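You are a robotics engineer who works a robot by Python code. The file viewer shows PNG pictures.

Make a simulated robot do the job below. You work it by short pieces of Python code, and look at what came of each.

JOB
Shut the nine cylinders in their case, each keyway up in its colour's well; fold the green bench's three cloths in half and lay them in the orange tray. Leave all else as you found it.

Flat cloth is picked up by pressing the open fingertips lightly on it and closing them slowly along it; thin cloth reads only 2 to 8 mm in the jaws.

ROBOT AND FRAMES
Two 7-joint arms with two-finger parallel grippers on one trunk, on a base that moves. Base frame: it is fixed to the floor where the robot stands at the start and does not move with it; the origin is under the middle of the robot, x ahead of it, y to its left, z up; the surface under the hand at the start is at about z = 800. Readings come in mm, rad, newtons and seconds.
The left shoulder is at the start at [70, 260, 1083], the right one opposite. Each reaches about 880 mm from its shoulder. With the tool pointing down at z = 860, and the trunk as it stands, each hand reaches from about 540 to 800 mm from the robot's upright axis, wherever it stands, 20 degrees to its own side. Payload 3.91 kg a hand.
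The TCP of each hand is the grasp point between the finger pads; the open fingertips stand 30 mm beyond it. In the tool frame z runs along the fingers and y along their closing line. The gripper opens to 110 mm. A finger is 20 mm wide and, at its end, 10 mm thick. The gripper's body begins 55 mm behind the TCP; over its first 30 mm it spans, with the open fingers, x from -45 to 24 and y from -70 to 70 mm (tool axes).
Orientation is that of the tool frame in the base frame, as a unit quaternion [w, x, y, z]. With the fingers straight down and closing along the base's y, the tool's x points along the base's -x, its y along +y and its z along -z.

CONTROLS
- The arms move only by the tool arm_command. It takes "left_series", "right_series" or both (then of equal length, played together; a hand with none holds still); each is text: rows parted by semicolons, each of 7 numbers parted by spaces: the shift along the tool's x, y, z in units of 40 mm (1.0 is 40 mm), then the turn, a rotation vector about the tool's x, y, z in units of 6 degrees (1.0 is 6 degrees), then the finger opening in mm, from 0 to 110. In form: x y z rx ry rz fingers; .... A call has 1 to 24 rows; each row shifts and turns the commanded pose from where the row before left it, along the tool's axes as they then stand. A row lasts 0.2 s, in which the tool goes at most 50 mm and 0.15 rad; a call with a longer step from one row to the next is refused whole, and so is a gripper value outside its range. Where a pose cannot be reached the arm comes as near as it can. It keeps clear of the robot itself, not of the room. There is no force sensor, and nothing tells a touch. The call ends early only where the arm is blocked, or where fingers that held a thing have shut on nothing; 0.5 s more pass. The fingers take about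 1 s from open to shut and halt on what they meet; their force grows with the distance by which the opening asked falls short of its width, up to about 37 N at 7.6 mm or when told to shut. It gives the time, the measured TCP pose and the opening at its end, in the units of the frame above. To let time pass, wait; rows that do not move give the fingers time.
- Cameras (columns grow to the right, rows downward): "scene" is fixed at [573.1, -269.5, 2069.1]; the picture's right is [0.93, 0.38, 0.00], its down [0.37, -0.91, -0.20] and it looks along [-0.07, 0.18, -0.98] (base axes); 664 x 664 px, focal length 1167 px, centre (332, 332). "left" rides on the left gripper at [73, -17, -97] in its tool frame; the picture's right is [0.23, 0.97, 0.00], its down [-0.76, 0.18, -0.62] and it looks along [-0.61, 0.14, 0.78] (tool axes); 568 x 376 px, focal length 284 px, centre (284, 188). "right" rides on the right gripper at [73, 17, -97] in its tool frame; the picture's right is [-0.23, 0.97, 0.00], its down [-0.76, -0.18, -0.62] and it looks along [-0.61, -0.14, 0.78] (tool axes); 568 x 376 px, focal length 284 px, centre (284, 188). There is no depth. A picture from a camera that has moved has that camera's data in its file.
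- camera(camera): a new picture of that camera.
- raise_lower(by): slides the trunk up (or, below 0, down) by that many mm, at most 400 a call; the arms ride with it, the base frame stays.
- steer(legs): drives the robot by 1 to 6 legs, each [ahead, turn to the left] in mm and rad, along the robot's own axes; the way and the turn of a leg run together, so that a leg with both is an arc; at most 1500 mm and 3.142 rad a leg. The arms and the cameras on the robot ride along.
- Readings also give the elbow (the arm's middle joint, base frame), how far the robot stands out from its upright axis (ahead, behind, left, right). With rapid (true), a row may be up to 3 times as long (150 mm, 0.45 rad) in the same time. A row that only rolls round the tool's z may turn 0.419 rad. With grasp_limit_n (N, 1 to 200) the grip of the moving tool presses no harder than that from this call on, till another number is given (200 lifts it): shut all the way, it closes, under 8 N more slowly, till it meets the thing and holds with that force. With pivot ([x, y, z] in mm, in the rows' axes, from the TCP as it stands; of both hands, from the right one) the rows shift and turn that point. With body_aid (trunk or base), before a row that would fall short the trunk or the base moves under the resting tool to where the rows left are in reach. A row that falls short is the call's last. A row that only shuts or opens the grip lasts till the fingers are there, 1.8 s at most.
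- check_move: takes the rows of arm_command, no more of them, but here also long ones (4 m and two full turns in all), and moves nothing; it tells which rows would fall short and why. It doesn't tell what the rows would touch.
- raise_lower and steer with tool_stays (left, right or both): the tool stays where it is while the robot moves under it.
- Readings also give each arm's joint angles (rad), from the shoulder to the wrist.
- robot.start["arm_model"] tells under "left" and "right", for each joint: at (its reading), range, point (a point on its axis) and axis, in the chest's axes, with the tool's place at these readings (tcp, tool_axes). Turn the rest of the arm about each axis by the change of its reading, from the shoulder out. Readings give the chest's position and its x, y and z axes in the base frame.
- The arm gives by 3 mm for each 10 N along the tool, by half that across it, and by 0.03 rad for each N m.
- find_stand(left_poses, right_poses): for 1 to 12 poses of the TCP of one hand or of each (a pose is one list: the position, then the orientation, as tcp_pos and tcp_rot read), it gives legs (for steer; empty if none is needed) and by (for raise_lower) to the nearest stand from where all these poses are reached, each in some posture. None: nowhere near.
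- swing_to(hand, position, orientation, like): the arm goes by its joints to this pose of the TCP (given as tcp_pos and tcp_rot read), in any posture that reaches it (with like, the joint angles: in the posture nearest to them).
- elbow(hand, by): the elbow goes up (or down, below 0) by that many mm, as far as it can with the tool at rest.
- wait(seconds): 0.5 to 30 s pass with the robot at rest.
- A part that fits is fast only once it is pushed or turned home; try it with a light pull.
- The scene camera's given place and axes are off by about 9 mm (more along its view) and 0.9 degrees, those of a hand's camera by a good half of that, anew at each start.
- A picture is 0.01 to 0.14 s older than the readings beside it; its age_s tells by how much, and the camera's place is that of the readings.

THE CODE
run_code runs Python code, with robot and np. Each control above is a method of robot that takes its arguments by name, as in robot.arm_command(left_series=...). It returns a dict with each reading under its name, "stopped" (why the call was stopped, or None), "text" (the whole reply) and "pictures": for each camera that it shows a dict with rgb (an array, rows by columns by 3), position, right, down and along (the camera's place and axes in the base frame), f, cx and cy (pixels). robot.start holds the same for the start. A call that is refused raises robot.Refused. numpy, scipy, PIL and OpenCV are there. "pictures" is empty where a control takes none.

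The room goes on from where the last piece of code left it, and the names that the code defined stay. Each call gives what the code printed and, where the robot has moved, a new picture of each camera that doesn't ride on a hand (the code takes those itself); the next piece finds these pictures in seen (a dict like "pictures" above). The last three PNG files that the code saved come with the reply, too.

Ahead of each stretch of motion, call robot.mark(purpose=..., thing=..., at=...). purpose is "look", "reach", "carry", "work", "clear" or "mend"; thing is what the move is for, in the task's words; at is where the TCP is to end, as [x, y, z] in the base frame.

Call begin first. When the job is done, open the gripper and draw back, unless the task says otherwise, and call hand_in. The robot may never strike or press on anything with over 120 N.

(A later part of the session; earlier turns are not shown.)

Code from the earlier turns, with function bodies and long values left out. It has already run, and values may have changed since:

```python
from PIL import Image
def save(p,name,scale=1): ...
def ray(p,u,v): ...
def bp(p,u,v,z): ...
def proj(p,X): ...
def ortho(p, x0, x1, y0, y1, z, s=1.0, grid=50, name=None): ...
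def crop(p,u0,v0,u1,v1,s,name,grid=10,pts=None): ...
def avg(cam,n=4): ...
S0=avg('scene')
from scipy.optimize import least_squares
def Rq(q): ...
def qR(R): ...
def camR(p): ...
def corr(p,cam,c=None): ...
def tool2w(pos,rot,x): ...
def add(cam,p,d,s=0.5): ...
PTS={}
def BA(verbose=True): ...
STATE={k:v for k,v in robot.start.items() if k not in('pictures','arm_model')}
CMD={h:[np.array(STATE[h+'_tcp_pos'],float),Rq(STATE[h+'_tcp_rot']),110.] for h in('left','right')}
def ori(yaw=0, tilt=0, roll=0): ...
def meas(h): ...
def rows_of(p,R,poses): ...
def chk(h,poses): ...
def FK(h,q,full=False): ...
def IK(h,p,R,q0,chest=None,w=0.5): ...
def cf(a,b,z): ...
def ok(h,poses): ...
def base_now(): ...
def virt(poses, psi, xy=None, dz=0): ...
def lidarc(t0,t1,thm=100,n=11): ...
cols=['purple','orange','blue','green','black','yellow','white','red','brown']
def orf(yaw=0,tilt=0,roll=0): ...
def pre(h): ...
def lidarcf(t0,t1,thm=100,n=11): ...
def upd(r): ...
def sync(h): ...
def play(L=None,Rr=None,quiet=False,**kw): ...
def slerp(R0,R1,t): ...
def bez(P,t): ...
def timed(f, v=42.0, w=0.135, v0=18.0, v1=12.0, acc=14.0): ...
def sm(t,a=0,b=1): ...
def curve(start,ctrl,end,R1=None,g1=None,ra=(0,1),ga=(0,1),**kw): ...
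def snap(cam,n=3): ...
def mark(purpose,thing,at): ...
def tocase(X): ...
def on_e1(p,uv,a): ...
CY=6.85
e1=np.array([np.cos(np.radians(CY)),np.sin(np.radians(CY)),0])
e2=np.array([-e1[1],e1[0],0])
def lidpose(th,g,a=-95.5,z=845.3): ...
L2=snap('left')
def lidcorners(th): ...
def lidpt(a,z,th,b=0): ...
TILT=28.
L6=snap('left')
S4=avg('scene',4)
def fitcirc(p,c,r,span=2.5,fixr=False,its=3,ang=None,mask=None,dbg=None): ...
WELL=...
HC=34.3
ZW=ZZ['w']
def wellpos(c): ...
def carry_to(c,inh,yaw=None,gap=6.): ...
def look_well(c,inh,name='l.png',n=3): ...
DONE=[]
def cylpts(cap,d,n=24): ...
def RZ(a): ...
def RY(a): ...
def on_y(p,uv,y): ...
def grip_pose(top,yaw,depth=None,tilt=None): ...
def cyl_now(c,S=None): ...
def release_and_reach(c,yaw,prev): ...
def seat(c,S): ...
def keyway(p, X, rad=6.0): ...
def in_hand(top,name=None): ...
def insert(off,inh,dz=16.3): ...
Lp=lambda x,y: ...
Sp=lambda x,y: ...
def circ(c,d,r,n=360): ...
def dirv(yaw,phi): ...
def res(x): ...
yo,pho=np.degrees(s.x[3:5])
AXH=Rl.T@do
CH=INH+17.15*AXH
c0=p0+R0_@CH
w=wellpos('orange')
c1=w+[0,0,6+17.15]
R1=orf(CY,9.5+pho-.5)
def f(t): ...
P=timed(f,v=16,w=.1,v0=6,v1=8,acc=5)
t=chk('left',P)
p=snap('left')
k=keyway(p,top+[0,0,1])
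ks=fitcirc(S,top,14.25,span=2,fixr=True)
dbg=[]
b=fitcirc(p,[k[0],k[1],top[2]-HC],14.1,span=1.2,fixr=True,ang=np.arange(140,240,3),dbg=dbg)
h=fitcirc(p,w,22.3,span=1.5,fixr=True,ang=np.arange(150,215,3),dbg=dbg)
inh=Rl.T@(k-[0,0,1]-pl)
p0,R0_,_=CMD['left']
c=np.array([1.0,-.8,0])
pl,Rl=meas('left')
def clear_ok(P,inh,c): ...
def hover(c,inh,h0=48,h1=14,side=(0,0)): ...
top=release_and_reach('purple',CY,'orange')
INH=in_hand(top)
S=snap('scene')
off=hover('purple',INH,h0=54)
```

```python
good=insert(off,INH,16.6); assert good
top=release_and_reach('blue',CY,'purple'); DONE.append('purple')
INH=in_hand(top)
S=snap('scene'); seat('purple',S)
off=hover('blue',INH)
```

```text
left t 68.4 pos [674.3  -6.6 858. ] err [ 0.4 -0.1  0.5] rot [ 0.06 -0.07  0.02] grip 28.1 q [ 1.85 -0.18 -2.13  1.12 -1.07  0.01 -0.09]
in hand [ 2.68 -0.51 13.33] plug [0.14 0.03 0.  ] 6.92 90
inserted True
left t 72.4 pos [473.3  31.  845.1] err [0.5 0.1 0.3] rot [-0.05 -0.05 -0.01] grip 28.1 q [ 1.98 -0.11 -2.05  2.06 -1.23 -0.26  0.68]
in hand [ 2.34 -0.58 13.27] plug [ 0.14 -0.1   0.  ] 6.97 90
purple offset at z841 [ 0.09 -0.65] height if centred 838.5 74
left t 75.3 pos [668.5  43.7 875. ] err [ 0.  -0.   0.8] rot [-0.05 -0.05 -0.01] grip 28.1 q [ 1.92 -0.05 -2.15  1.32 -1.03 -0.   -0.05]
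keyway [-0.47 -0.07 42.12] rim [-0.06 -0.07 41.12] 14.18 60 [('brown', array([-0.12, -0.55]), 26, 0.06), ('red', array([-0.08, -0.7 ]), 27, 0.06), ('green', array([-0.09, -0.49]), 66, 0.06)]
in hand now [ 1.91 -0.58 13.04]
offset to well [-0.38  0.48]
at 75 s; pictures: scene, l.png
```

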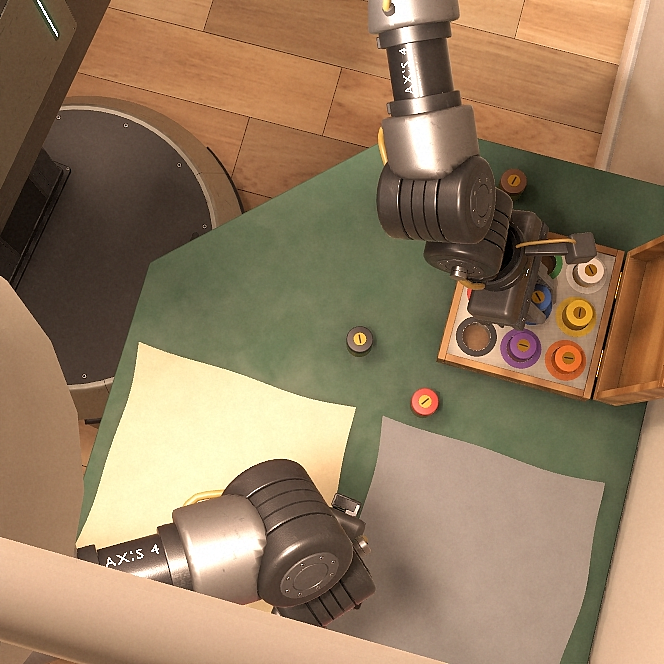

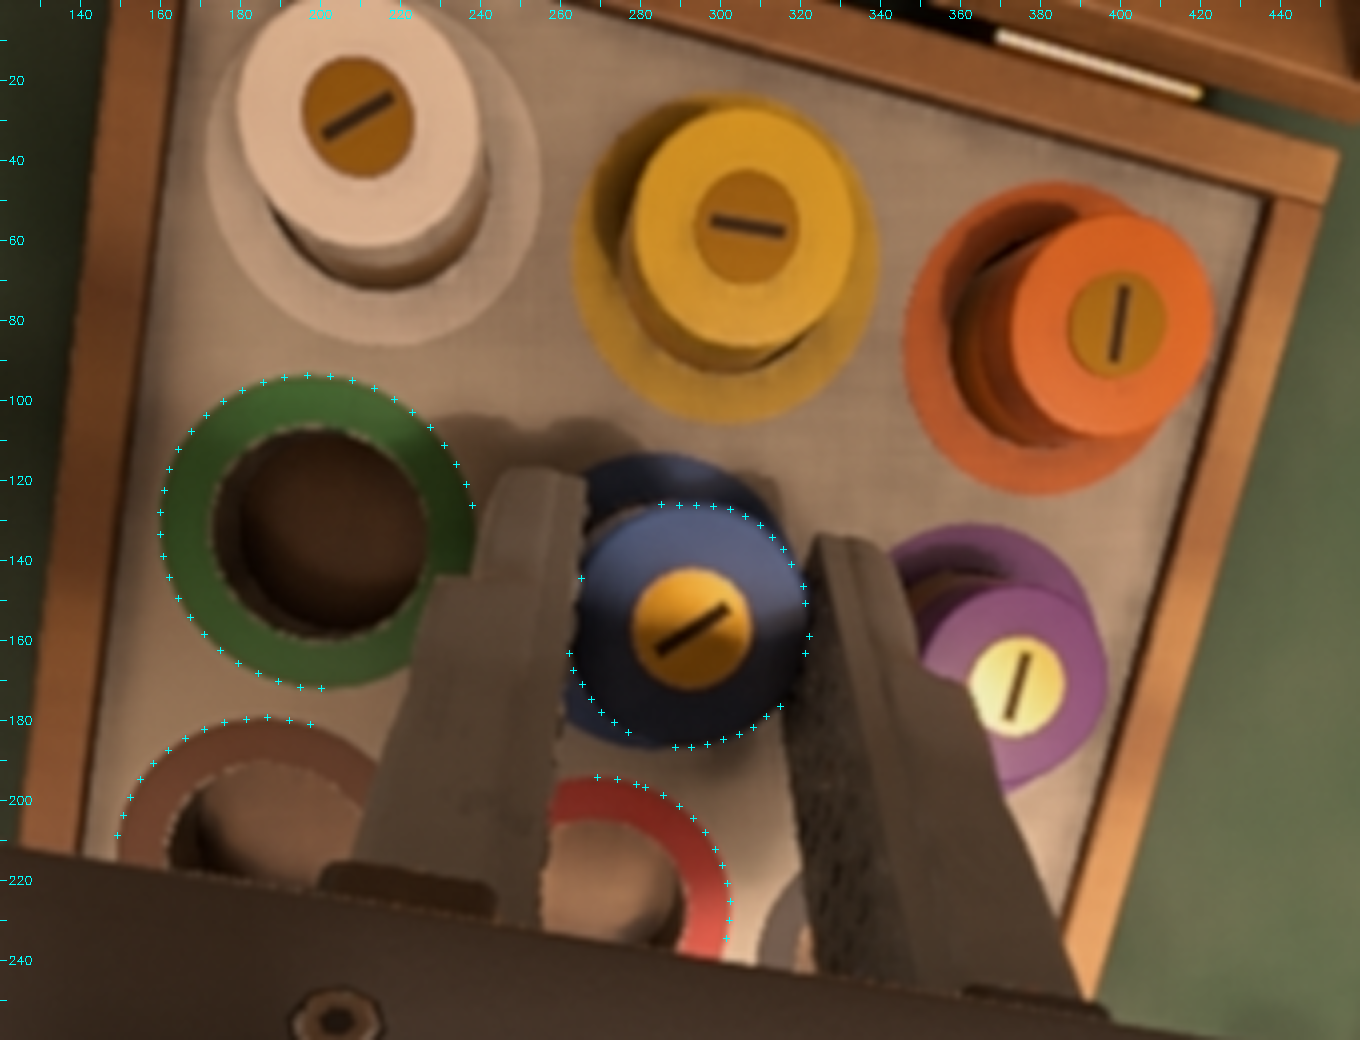

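```python
good=insert([-.1,.48],INH,17); assert good
CMD['left'][0]=CMD['left'][0]+[.2,0,.4]
top=release_and_reach('green',CY,'blue'); DONE.append('blue')
INH=in_hand(top)
S=snap('scene'); seat('blue',S)
off=hover('green',INH)
```

```text
left t 76.9 pos [668.7  43.5 857.7] err [0.1 0.3 0.5] rot [-0.16 -0.05 -0.04] grip 28.1 q [ 1.89 -0.05 -2.17  1.31 -1.02 -0.03 -0.05]
in hand [ 2.17 -0.63 13.18] plug [ 0.22 -0.08  0.  ] 6.94 90
inserted True
left t 80.1 pos [481.4  96.3 844.6] err [ 0.   0.4 -0.3] rot [ 0.08  0.07 -0.09] grip 28.1 q [ 1.99  0.06 -2.11  2.18 -1.2  -0.32  0.61]
in hand [ 3.06 -0.53 12.97] plug [-0.06 -0.05  0.  ] 6.96 90
blue offset at z841 [ 0.55 -0.35] height if centred 840.4 70
left t 82.9 pos [662.3  93.5 873.6] err [0.3 0.2 0. ] rot [ 0.08  0.18 -0.09] grip 28.1 q [ 1.93  0.08 -2.15  1.46 -1.03 -0.06 -0.07]
keyway [-0.22  0.15 41.29] rim [ 0.09  0.36 40.29] 14.16 50 [('brown', array([-0.01, -0.45]), 27, 0.06)]
in hand now [ 2.65 -0.57 12.76]
offset to well [-0.21  0.6 ]
at 83 s; pictures: scene, l.png
```

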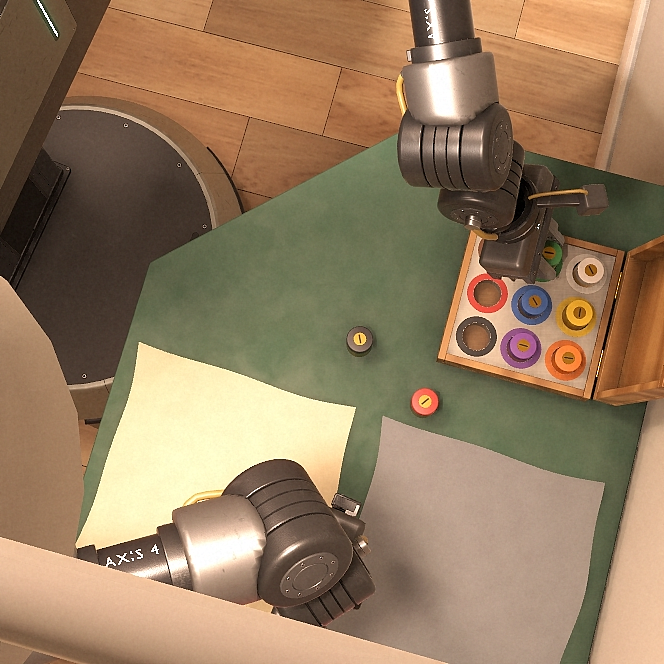

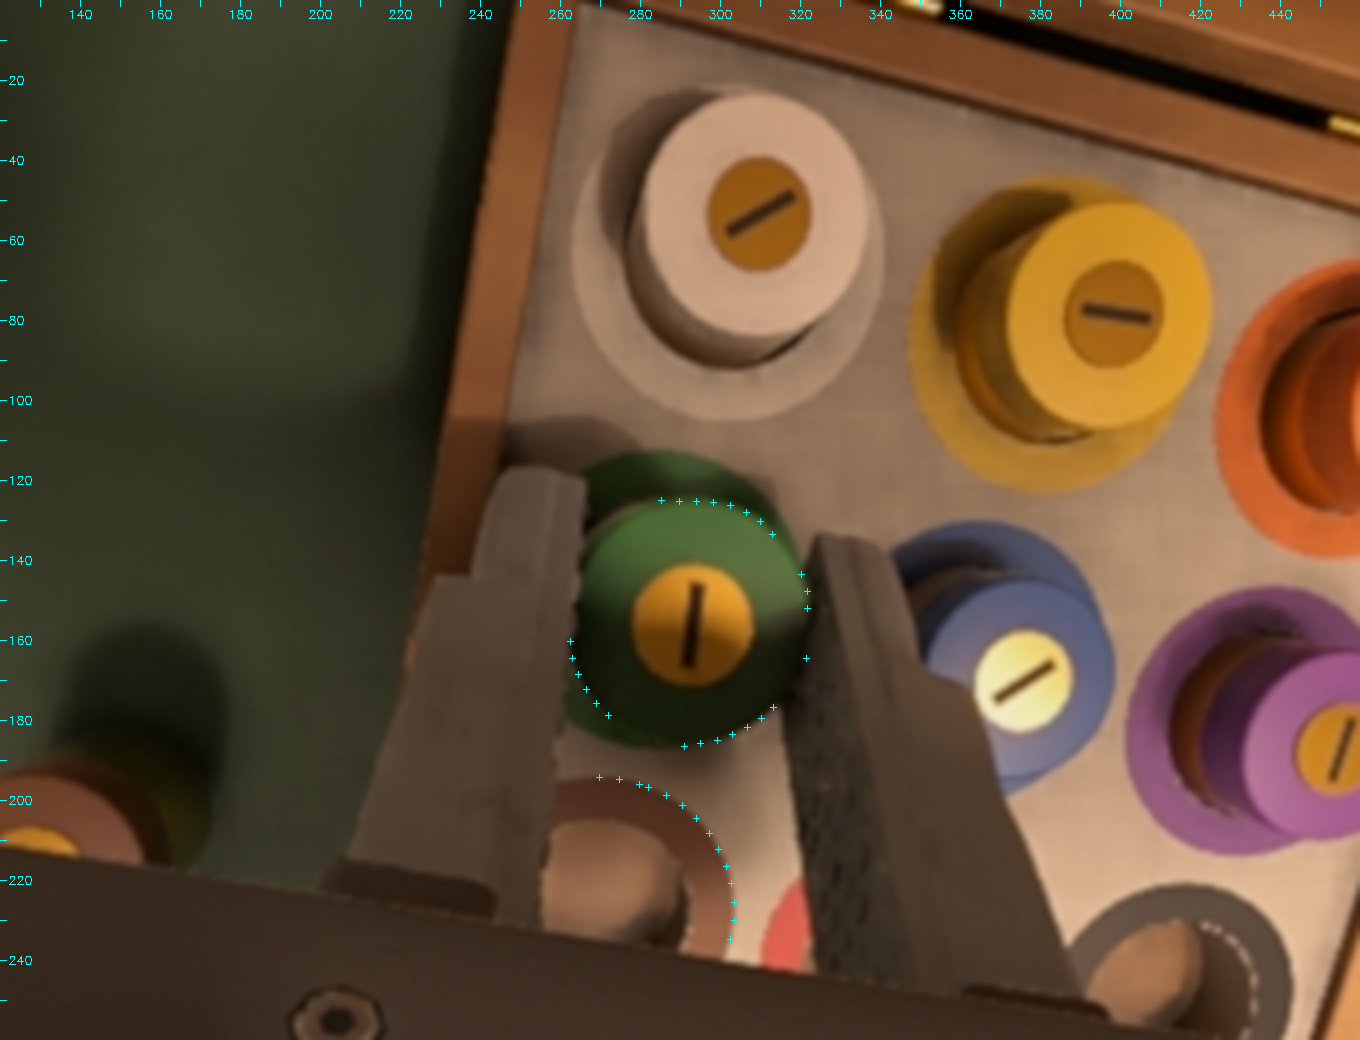

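```python
good=insert([0,.65],INH,16.3); assert good
top=release_and_reach('brown',CY,'green'); DONE.append('green')
INH=in_hand(top)
S=snap('scene'); seat('green',S)
off=hover('brown',INH,h0=50,h1=12)
```

```text
left t 84.1 pos [662.8  92.5 857.6] err [ 0.8 -0.2  0.3] rot [-0.03  0.18 -0.12] grip 28.1 q [ 1.9   0.07 -2.16  1.45 -1.01 -0.09 -0.07]
in hand [ 2.94 -0.47 12.91] plug [0.21 0.04 0.  ] 6.94 90
inserted True
left t 87.8 pos [599.8 165.4 845. ] err [0.1 0.3 0. ] rot [-0.05 -0.08 -0.01] grip 28.1 q [ 1.94  0.29 -2.18  1.83 -1.03 -0.26  0.04]
in hand [ 3.14 -0.54 13.39] plug [0.04 0.   0.  ] 6.95 90
green offset at z841 [ 0.03 -0.37] height if centred 839.9 87
left t 90.1 pos [612.1  87.4 874.9] err [-0.   0.1  1. ] rot [-0.05 -0.08 -0.01] grip 28.1 q [ 1.97  0.1  -2.11  1.68 -1.09 -0.14  0.1 ]
keyway [ 0.16 -0.05 42.29] rim [ 0.13  0.1  41.29] 14.05 52 [('red', array([ 0.34, -0.39]), 41, 0.05)]
in hand now [ 3.27 -0.41 13.46]
offset to well [-0.18  0.34]
at 90 s; pictures: scene, l.png
```

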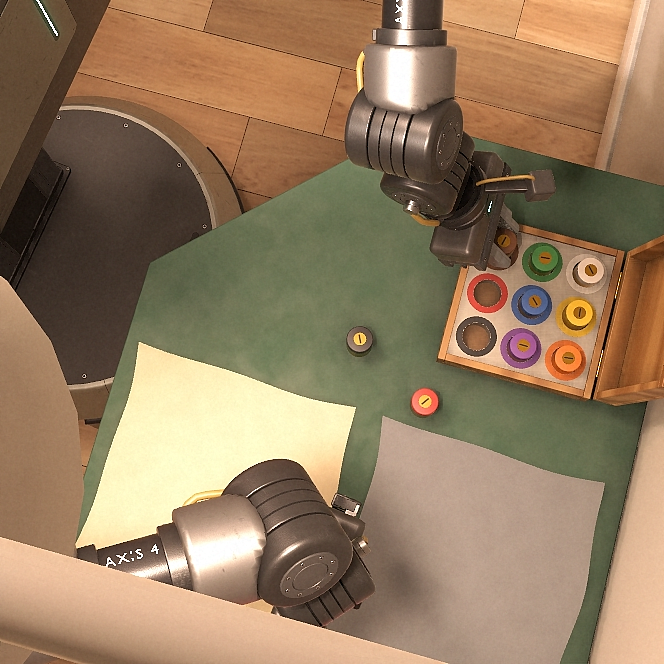

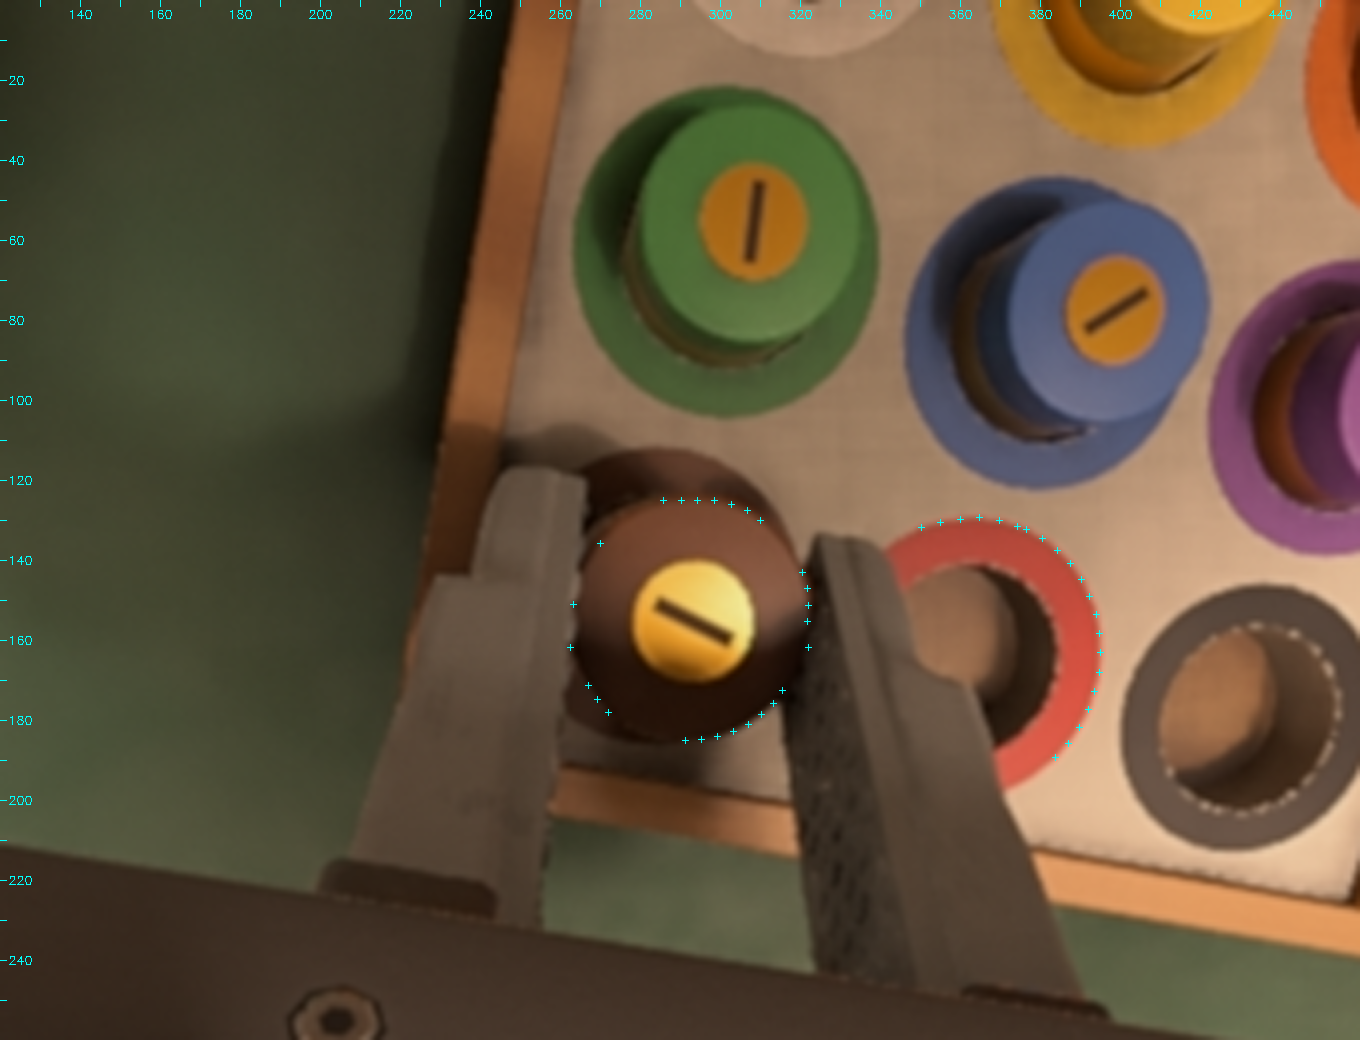

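```python
good=insert([-.18,.4],INH,17); assert good
top=release_and_reach('red',0,'brown'); DONE.append('brown')
INH=in_hand(top)
S=snap('scene'); seat('brown',S)
off=hover('red',INH,h0=50,h1=12)
```

```text
left t 91.4 pos [612.7  87.  857.6] err [0.4 0.1 0.7] rot [-0.05 -0.08 -0.01] grip 28.1 q [ 1.93  0.09 -2.12  1.67 -1.08 -0.18  0.1 ]
in hand [ 3.22 -0.5  13.44] plug [0.03 0.01 0.  ] 6.96 90
inserted True
left t 95.0 pos [597.8 -99.9 845.5] err [-0.6  0.4  0.7] rot [ 0.   -0.24  0.  ] grip 28.1 q [ 1.83 -0.33 -2.03  1.22 -1.14 -0.08  0.01]
in hand [ 3.03 -0.78 14.16] plug [-0.15 -0.22  0.  ] 7.05 90
brown offset at z841 [0.51 0.44] height if centred 842.7 78
left t 97.6 pos [618.1  38.  874.2] err [ 0.2  0.6 -0.5] rot [ 0.08  0.07 -0.09] grip 28.1 q [ 1.9  -0.   -2.02  1.53 -1.18 -0.14  0.08]
keyway [ 0.28  0.3  40.84] rim [ 0.29  0.46 39.84] 14.19 61 [('black', array([ 0.18, -0.91]), 43, 0.05)]
in hand now [ 3.04 -0.49 14.16]
offset to well [0.1  1.21]
at 98 s; pictures: scene, l.png
```

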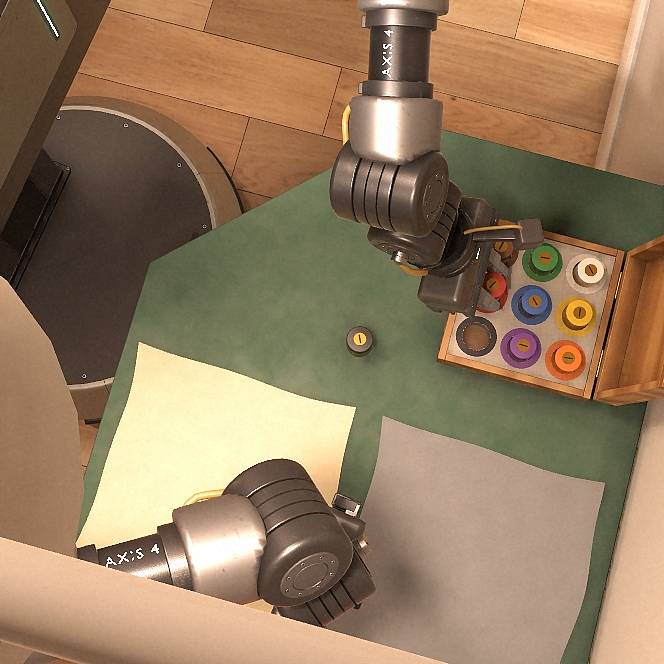

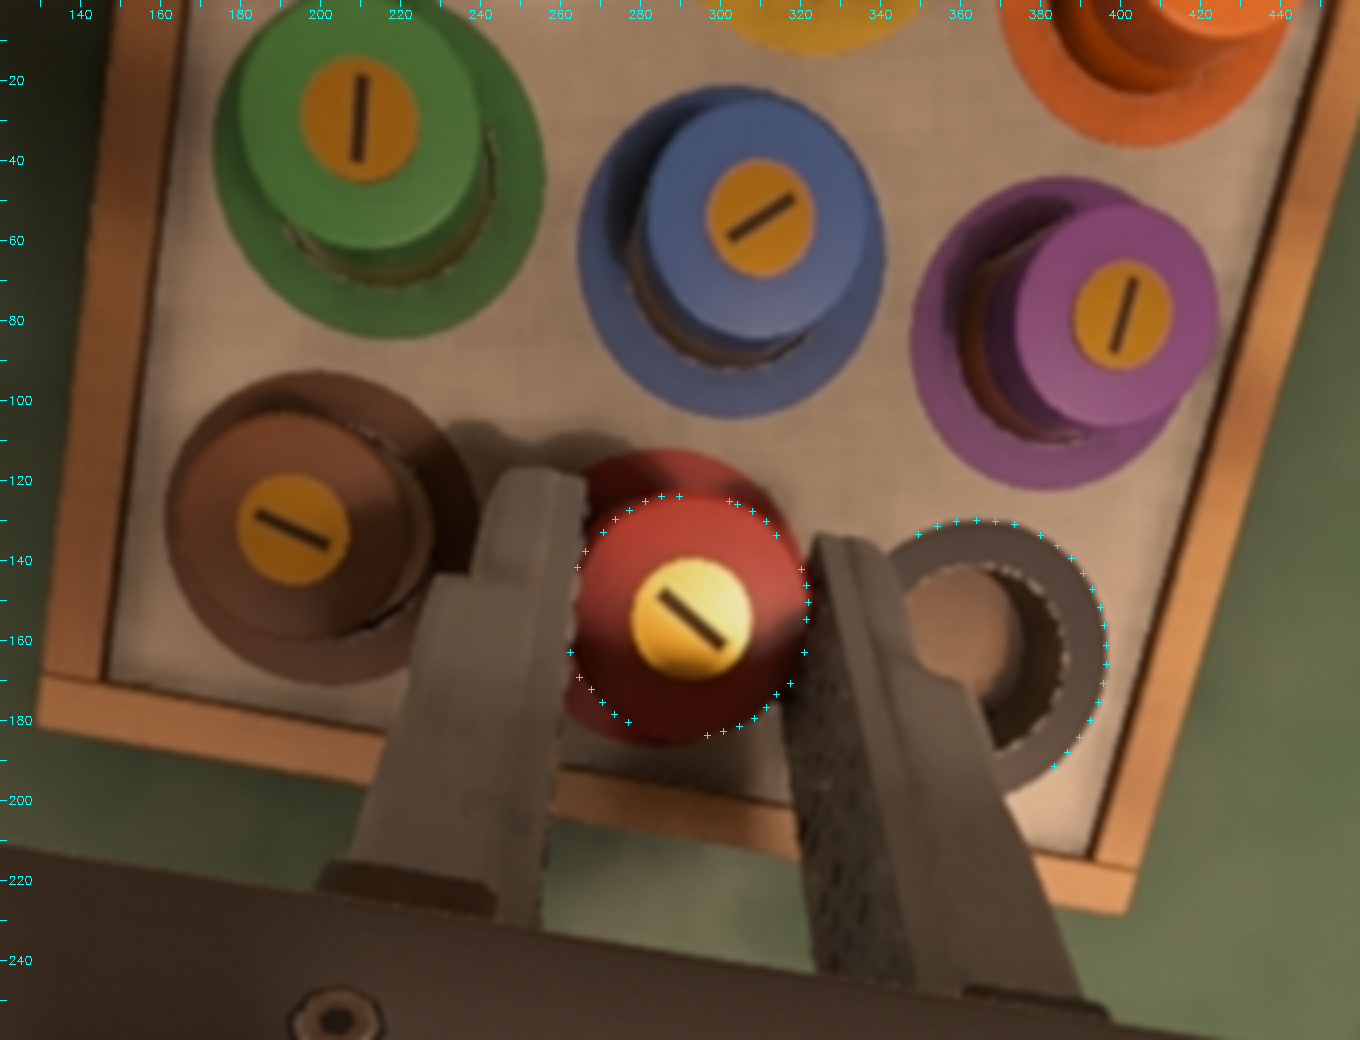

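```python
def allrings(c,inh):
    p=snap('left'); pl,Rl=meas('left'); k=keyway(p,pl+Rl@inh+[0,0,1]); E=[];Wt=[]
    for n in WELL:
        if max(abs(WELL[n][0]-WELL[c][0]),abs(WELL[n][1]-WELL[c][1]))>1: continue
        o=fitcirc(p,wellpos(n),22.3,span=2,fixr=True)
        if o and o[2]>35 and np.linalg.norm(o[0]-wellpos(n))<2: print(n,(o[0]-wellpos(n))[:2].round(2),o[2]); E.append((o[0]-wellpos(n))[:2]); Wt.append(o[2])
    off=(k-wellpos(c))[:2]-np.average(E,0,weights=Wt); print('off',off.round(2)); return off
off=allrings('red',INH); assert np.linalg.norm(off)<2
good=insert(off,INH,16.3); assert good
top=release_and_reach('black',0,'red'); DONE.append('red')
INH=in_hand(top)
S=snap('scene'); seat('red',S)
off=hover('black',INH,h0=50,h1=12)
off=allrings('black',INH)
```

```text
brown [ 0.06 -0.7 ] 74
red [ 0.14 -1.02] 54
black [ 0.19 -0.91] 61
green [ 0.13 -0.76] 72
blue [ 0.21 -0.85] 90
purple [ 0.16 -0.84] 70
off [0.12 1.12]
left t 99.0 pos [618.   37.  858.2] err [ 0.3  0.7 -0.2] rot [ 0.08  0.07 -0.09] grip 28.1 q [ 1.87 -0.01 -2.03  1.52 -1.17 -0.16  0.08]
in hand [ 3.01 -0.6  14.15] plug [0.03 0.03 0.  ] 6.97 83
inserted True
left t 102.4 pos [508.2 -62.2 845.3] err [0.2 0.9 0.5] rot [-0.14  0.12  0.08] grip 28.1 q [ 1.92 -0.25 -1.99  1.71 -1.2  -0.18  0.38]
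in hand [ 2.53 -0.84 13.53] plug [ 0.14 -0.18  0.  ] 7.0 90
red offset at z841 [ 0.23 -0.94] height if centred 837.5 68
left t 105.3 pos [624.2 -11.9 874.7] err [-0.4  0.3  0.4] rot [ 0.08  0.07 -0.09] grip 28.1 q [ 1.92 -0.15 -2.07  1.37 -1.14 -0.05  0.08]
keyway [-0.31  0.06 41.66] rim [-0.41 -0.05 40.66] 13.88 57 []
in hand now [ 2.55 -0.6  13.54]
offset to well [-0.41 -0.04]
red [ 0.15 -0.53] 77
black [ 0.25 -0.92] 46
blue [ 0.22 -0.59] 73
purple [ 0.36 -0.7 ] 90
off [-0.56  0.72]
at 105 s; pictures: scene, l.png
```

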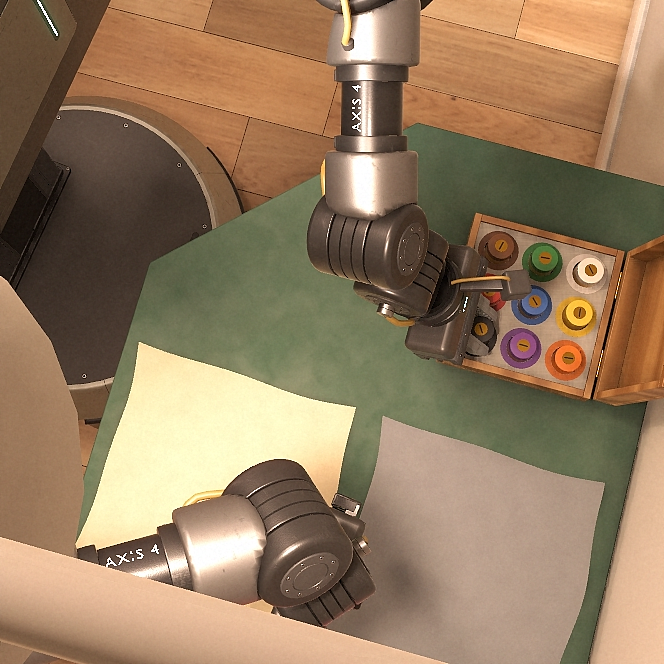

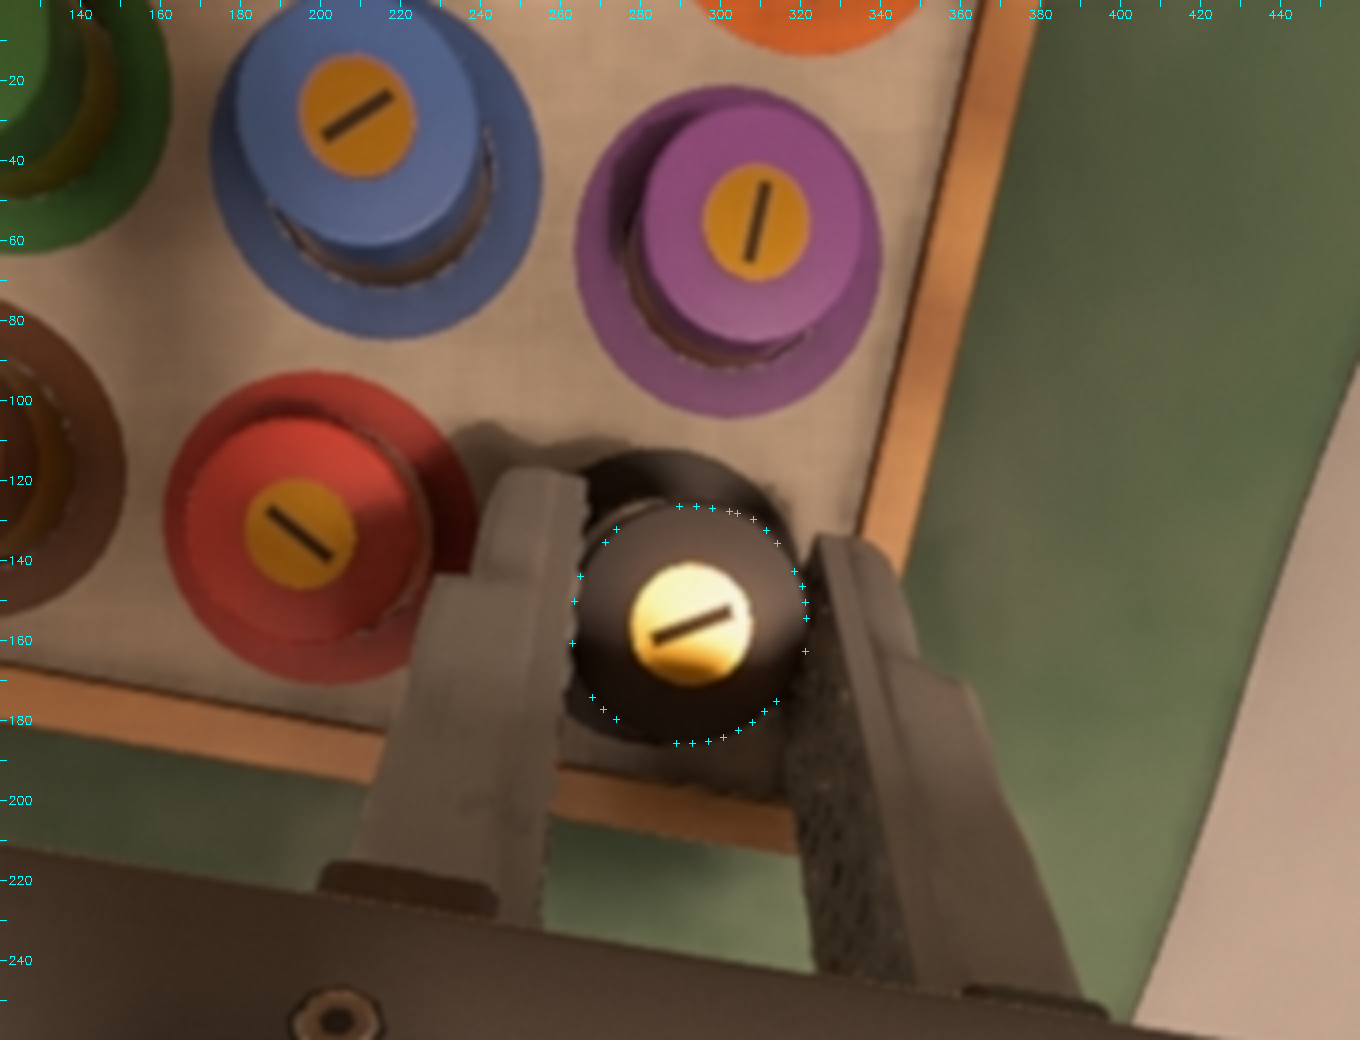

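```python
good=insert(off,INH,16.6); assert good
# hinge from the earlier pictures of the open lid
Sc4=corr(S4,'scene')
obs=[(L6,(-84.4,854.6,84.3),(131,104)),(L6,(-84.4,825.5,84.3),(115,147.5)),(L6,(-84.4,854.6,-84.3),(423.5,164)),(L6,(-84.4,825.5,-84.3),(425.5,207.5)),(L6,(-100.3,848.7,25),(244.5,121.5)),(L6,(-100.3,848.7,-24.6),(340.5,141.5)),
     (Sc4,(84.4,854.6,-84.3),(430+1115/6,200+1234/6)),(Sc4,(84.4,825.5,-84.3),(430+980/6,200+1192/6))]
def lp(x,a,z,b):
    da,dz=a-x[0],z-x[1]; c,s=np.cos(np.radians(x[2])),np.sin(np.radians(x[2])); return cf(x[0]+da*c+dz*s,b,x[1]-da*s+dz*c)
s=least_squares(lambda x:np.concatenate([proj(p,lp(x,*q))-uv for p,q,uv in obs]),[86,826,100]); print(s.x,s.fun.round(1))
print('barrel',tocase(bp(Sc4,430+1131/6,200+510/6,826)),tocase(bp(Sc4,430+1018/6,200+980/6,826)))
HA,HZ,TH0=s.x
p0,R0_,_=CMD['left']; mark('clear','the black cylinder',p0)
r=play([(p0,R0_,34)],quiet=True); DONE.append('black')
pg,Rg,_=lidpose(TH0,0); print(pg)
mid=cf(-50,-12,965)
P=curve(CMD['left'],[p0+[-3,0,60]],mid,orf(CY,37),52,ra=(.3,1),ga=(.4,1),v0=16,v1=35)
t=chk('left',P); assert t.startswith('every'),t
mark('reach',"the case's lid tab",pg)
r=play(P)
L=snap('left'); save(L,'l.png',2)
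```

```text
left t 106.6 pos [625.1 -12.9 857.7] err [-0.  0. -0.] rot [ 0.08  0.07 -0.09] grip 28.1 q [ 1.88 -0.16 -2.08  1.36 -1.12 -0.07  0.08]
in hand [ 2.51 -0.76 13.52] plug [ 0.15 -0.11  0.  ] 6.98 90
inserted True
[ 86.24713665 826.22218022 100.07116232] [ 1.1 -2.8  0.3  4.6  0.5 -1.5 -0.9  1.6  0.4 -1.2 -0.4 -1.   0.8  0.4
 -1.5 -0.2]
barrel [ 85.98397803  46.13311616 826.        ] [ 85.73291609 -44.21977441 826.        ]
[ 794.82650868   59.48159741 1020.21973183]
left t 108.7 pos [628.7  27.3 965.7] err [-0.4  0.1  0.7] rot [ 0.04 -0.16 -0.07] grip 52.2 q [ 2.09 -0.04 -2.03  1.57 -1.19 -0.12  0.14]
at 109 s; pictures: scene, l.png
```

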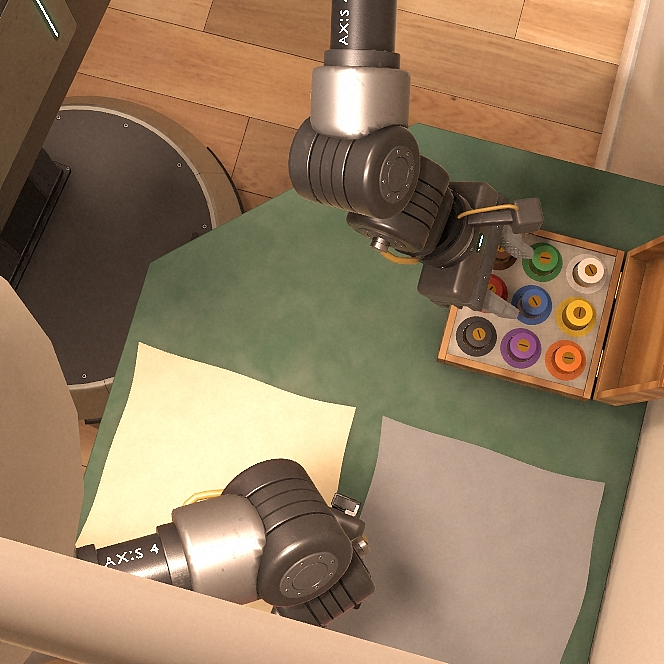

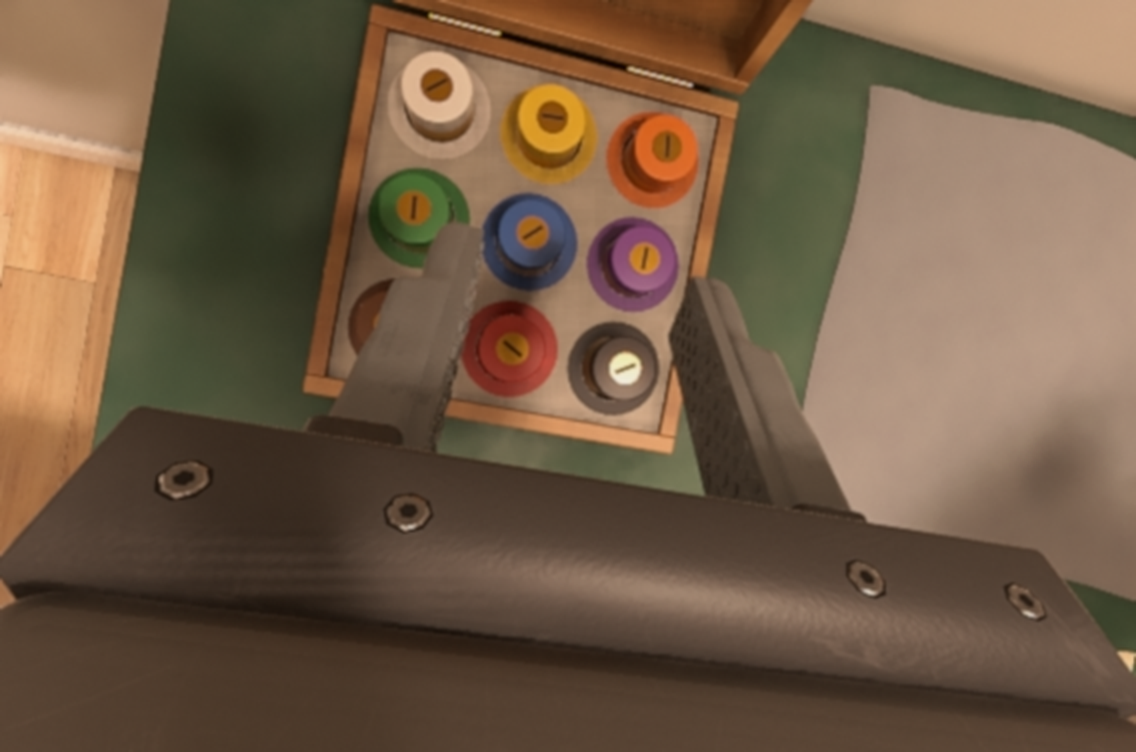

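```python
S=snap('scene',4)
for c in WELL:
    if c in('brown','red'): continue
    w=wellpos(c); a=keyway(L,w+[0,0,18.5]); b=keyway(S,w+[0,0,18.5])
    da=a-L['position']; da/=da[2]; db=b-S['position']; db/=db[2]; dd=(da-db)[:2]
    dz=-((a-b)[:2]@dd)/(dd@dd); print(c,round(a[2]+dz,1),(a+da*dz-w)[:2].round(1))
pre_=pg-30*Rg[:,2]+[0,0,2]
P=curve(CMD['left'],[cf(-15,-5,1030),pre_-35*Rg[:,2]],pre_,Rg,68,ra=(0,.8),ga=(0,.7),v0=30,v1=14)
print([(tocase(p+R@np.array([-10,0,30.]))[[0,2]].round().tolist()) for p,R,g in P])
t=chk('left',P); assert t.startswith('every'),t
r=play(P)
L=snap('left'); crop(L,90,40,470,260,3.4,'l.png',grid=20,pts=proj(L,lidcorners(TH0)));
```

```text
black 843.6 [ 1.5 -1.1]
green 845.5 [-0.1 -1. ]
blue 843.8 [ 0.8 -0.5]
purple 843.6 [ 0.3 -0.6]
white 845.4 [ 0.8 -1.1]
yellow 844.6 [-0.1  0. ]
orange 844.1 [ 0.2 -1.2]
[[-26.0, 955.0], [-1.0, 982.0], [33.0, 1005.0], [71.0, 1020.0], [99.0, 1022.0], [111.0, 1015.0]]
left t 110.4 pos [ 773.    57.3 1044.5] err [-0.8  0.3  1.1] rot [0.11 0.25 0.03] grip 67.1 q [ 2.06 -0.13 -2.19  0.9  -1.02  0.07 -0.34]
at 110 s; pictures: scene, l.png
```

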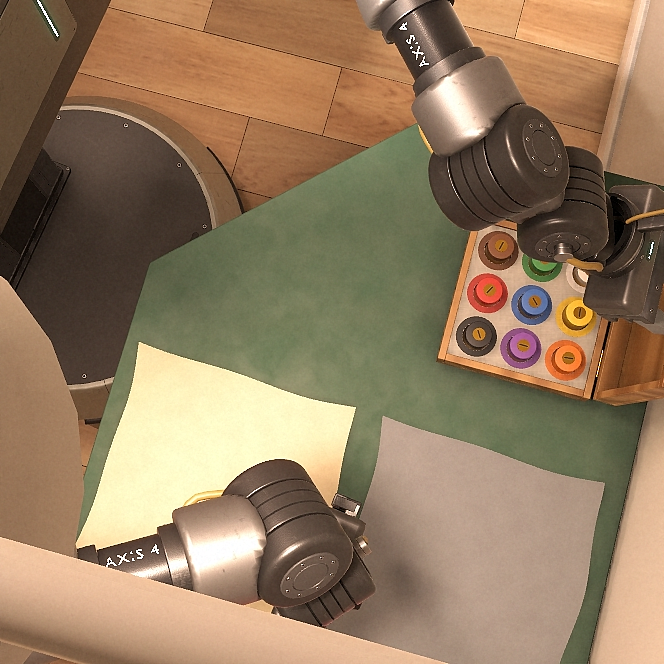

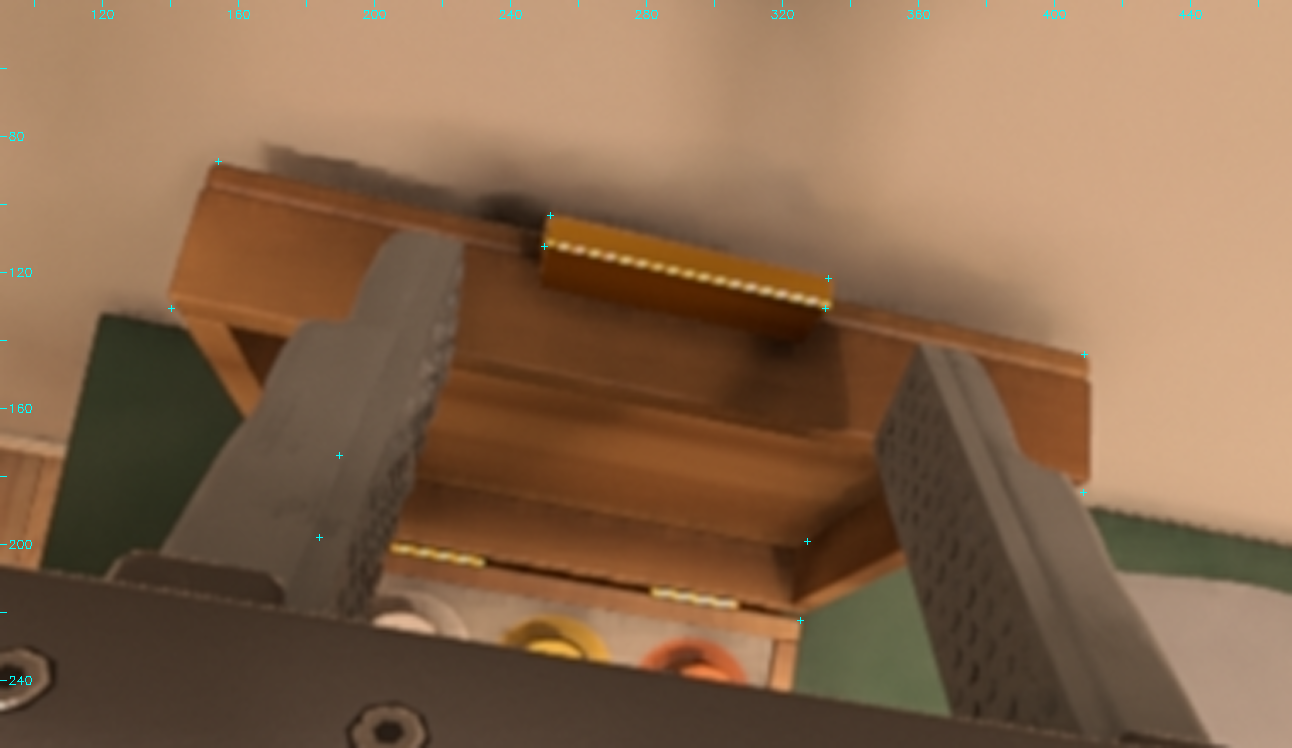

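```python
CMD['left'][0]=CMD['left'][0]+[-.4,.2,.6]
LP=lambda th,g: lidpose(th,g,a=-95.8,z=845.6)
pg,Rg,_=LP(TH0+.1,0)
P=curve(CMD['left'],[pg-12*Rg[:,2]],pg,Rg,64,v=18,v0=12,v1=7,acc=6)
r=play(P+[(pg,Rg,0)],grasp_limit_n=12)
assert 47<STATE['left_grip_width']<52
mark('work',"the case's lid",LP(0,0)[0])
P=[LP(th,0) for th in (98.5,95,90,84,77,70,63,56,49,42,35,28,21,15,10,6,3.5,2)]
t=chk('left',P); assert t.startswith('every'),t
r=play(P)
L=snap('left'); crop(L,90,40,470,260,3.4,'l.png',grid=20,pts=proj(L,lidcorners(2)));
```

```text
left t 113.1 pos [ 795.    58.7 1022.2] err [-0.5 -0.9  1.8] rot [ 0.04 -0.28 -0.01] grip 49.9 q [ 1.99 -0.16 -2.23  0.78 -0.97  0.09 -0.39]
left t 117.2 pos [562.3  30.6 866. ] err [ 0.5 -0.9 -0.9] rot [ 0.12 -0.22 -0.08] grip 49.9 q [ 1.96 -0.27 -2.25  1.91 -1.37 -0.61  0.82]
at 117 s; pictures: scene, l.png
```

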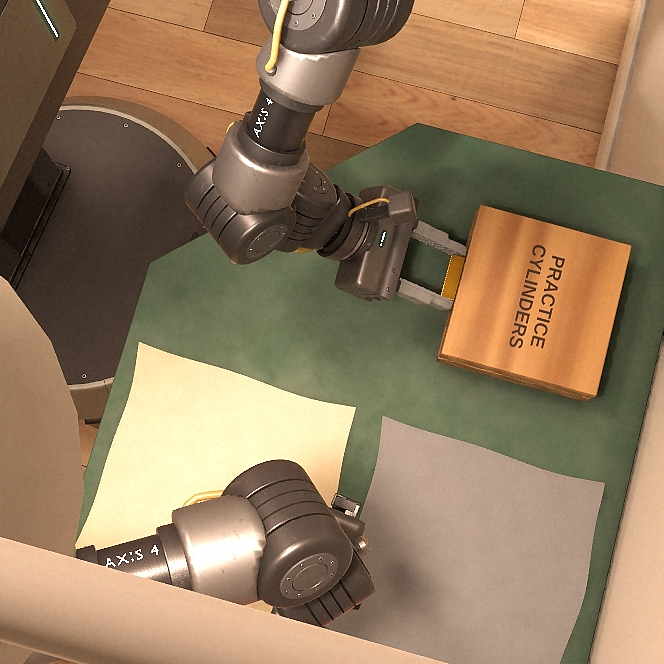

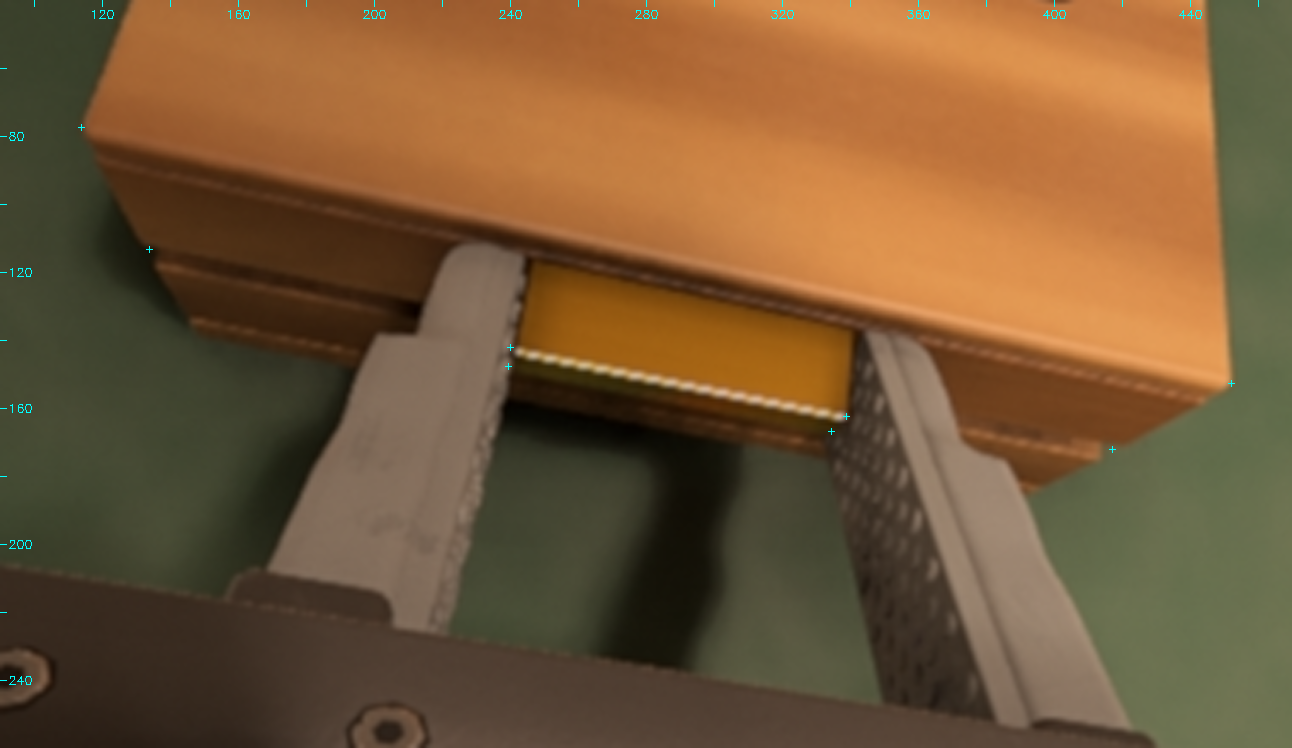

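```python
r=play([LP(th,0) for th in (1.1,.4,0)])
p0,R0_,_=CMD['left']; mark('clear',"the case's lid",p0)
r=play([(p0,R0_,68)])
L=snap('left'); a=crop(L,90,40,470,200,3.4,None,grid=20,pts=proj(L,lidcorners(0))); b=crop(L2,90,40,470,200,3.4,None,grid=20,pts=proj(L2,lidcorners(0)))
Image.fromarray(np.vstack([a,b])).save('l.png')
S=snap('scene',4); d=np.abs(S['rgb'].astype(int)-S0['rgb'].astype(int)).sum(-1)
Image.fromarray(np.hstack([crop(S,420,190,650,420,2.6,None),crop(S0,420,190,650,420,2.6,None)])).save('s.png')
```

```text
left t 118.0 pos [561.6  30.5 860.8] err [ 0.6 -0.9  0.3] rot [ 0.15 -0.12  0.07] grip 49.9 q [ 1.95 -0.28 -2.26  1.9  -1.38 -0.62  0.83]
left t 118.8 pos [561.3  31.6 860.2] err [ 0.3  0.2 -0.3] rot [ 0.1  -0.13 -0.08] grip 67.9 q [ 1.95 -0.28 -2.26  1.91 -1.38 -0.62  0.83]
at 119 s; pictures: scene, l.png, s.png
```

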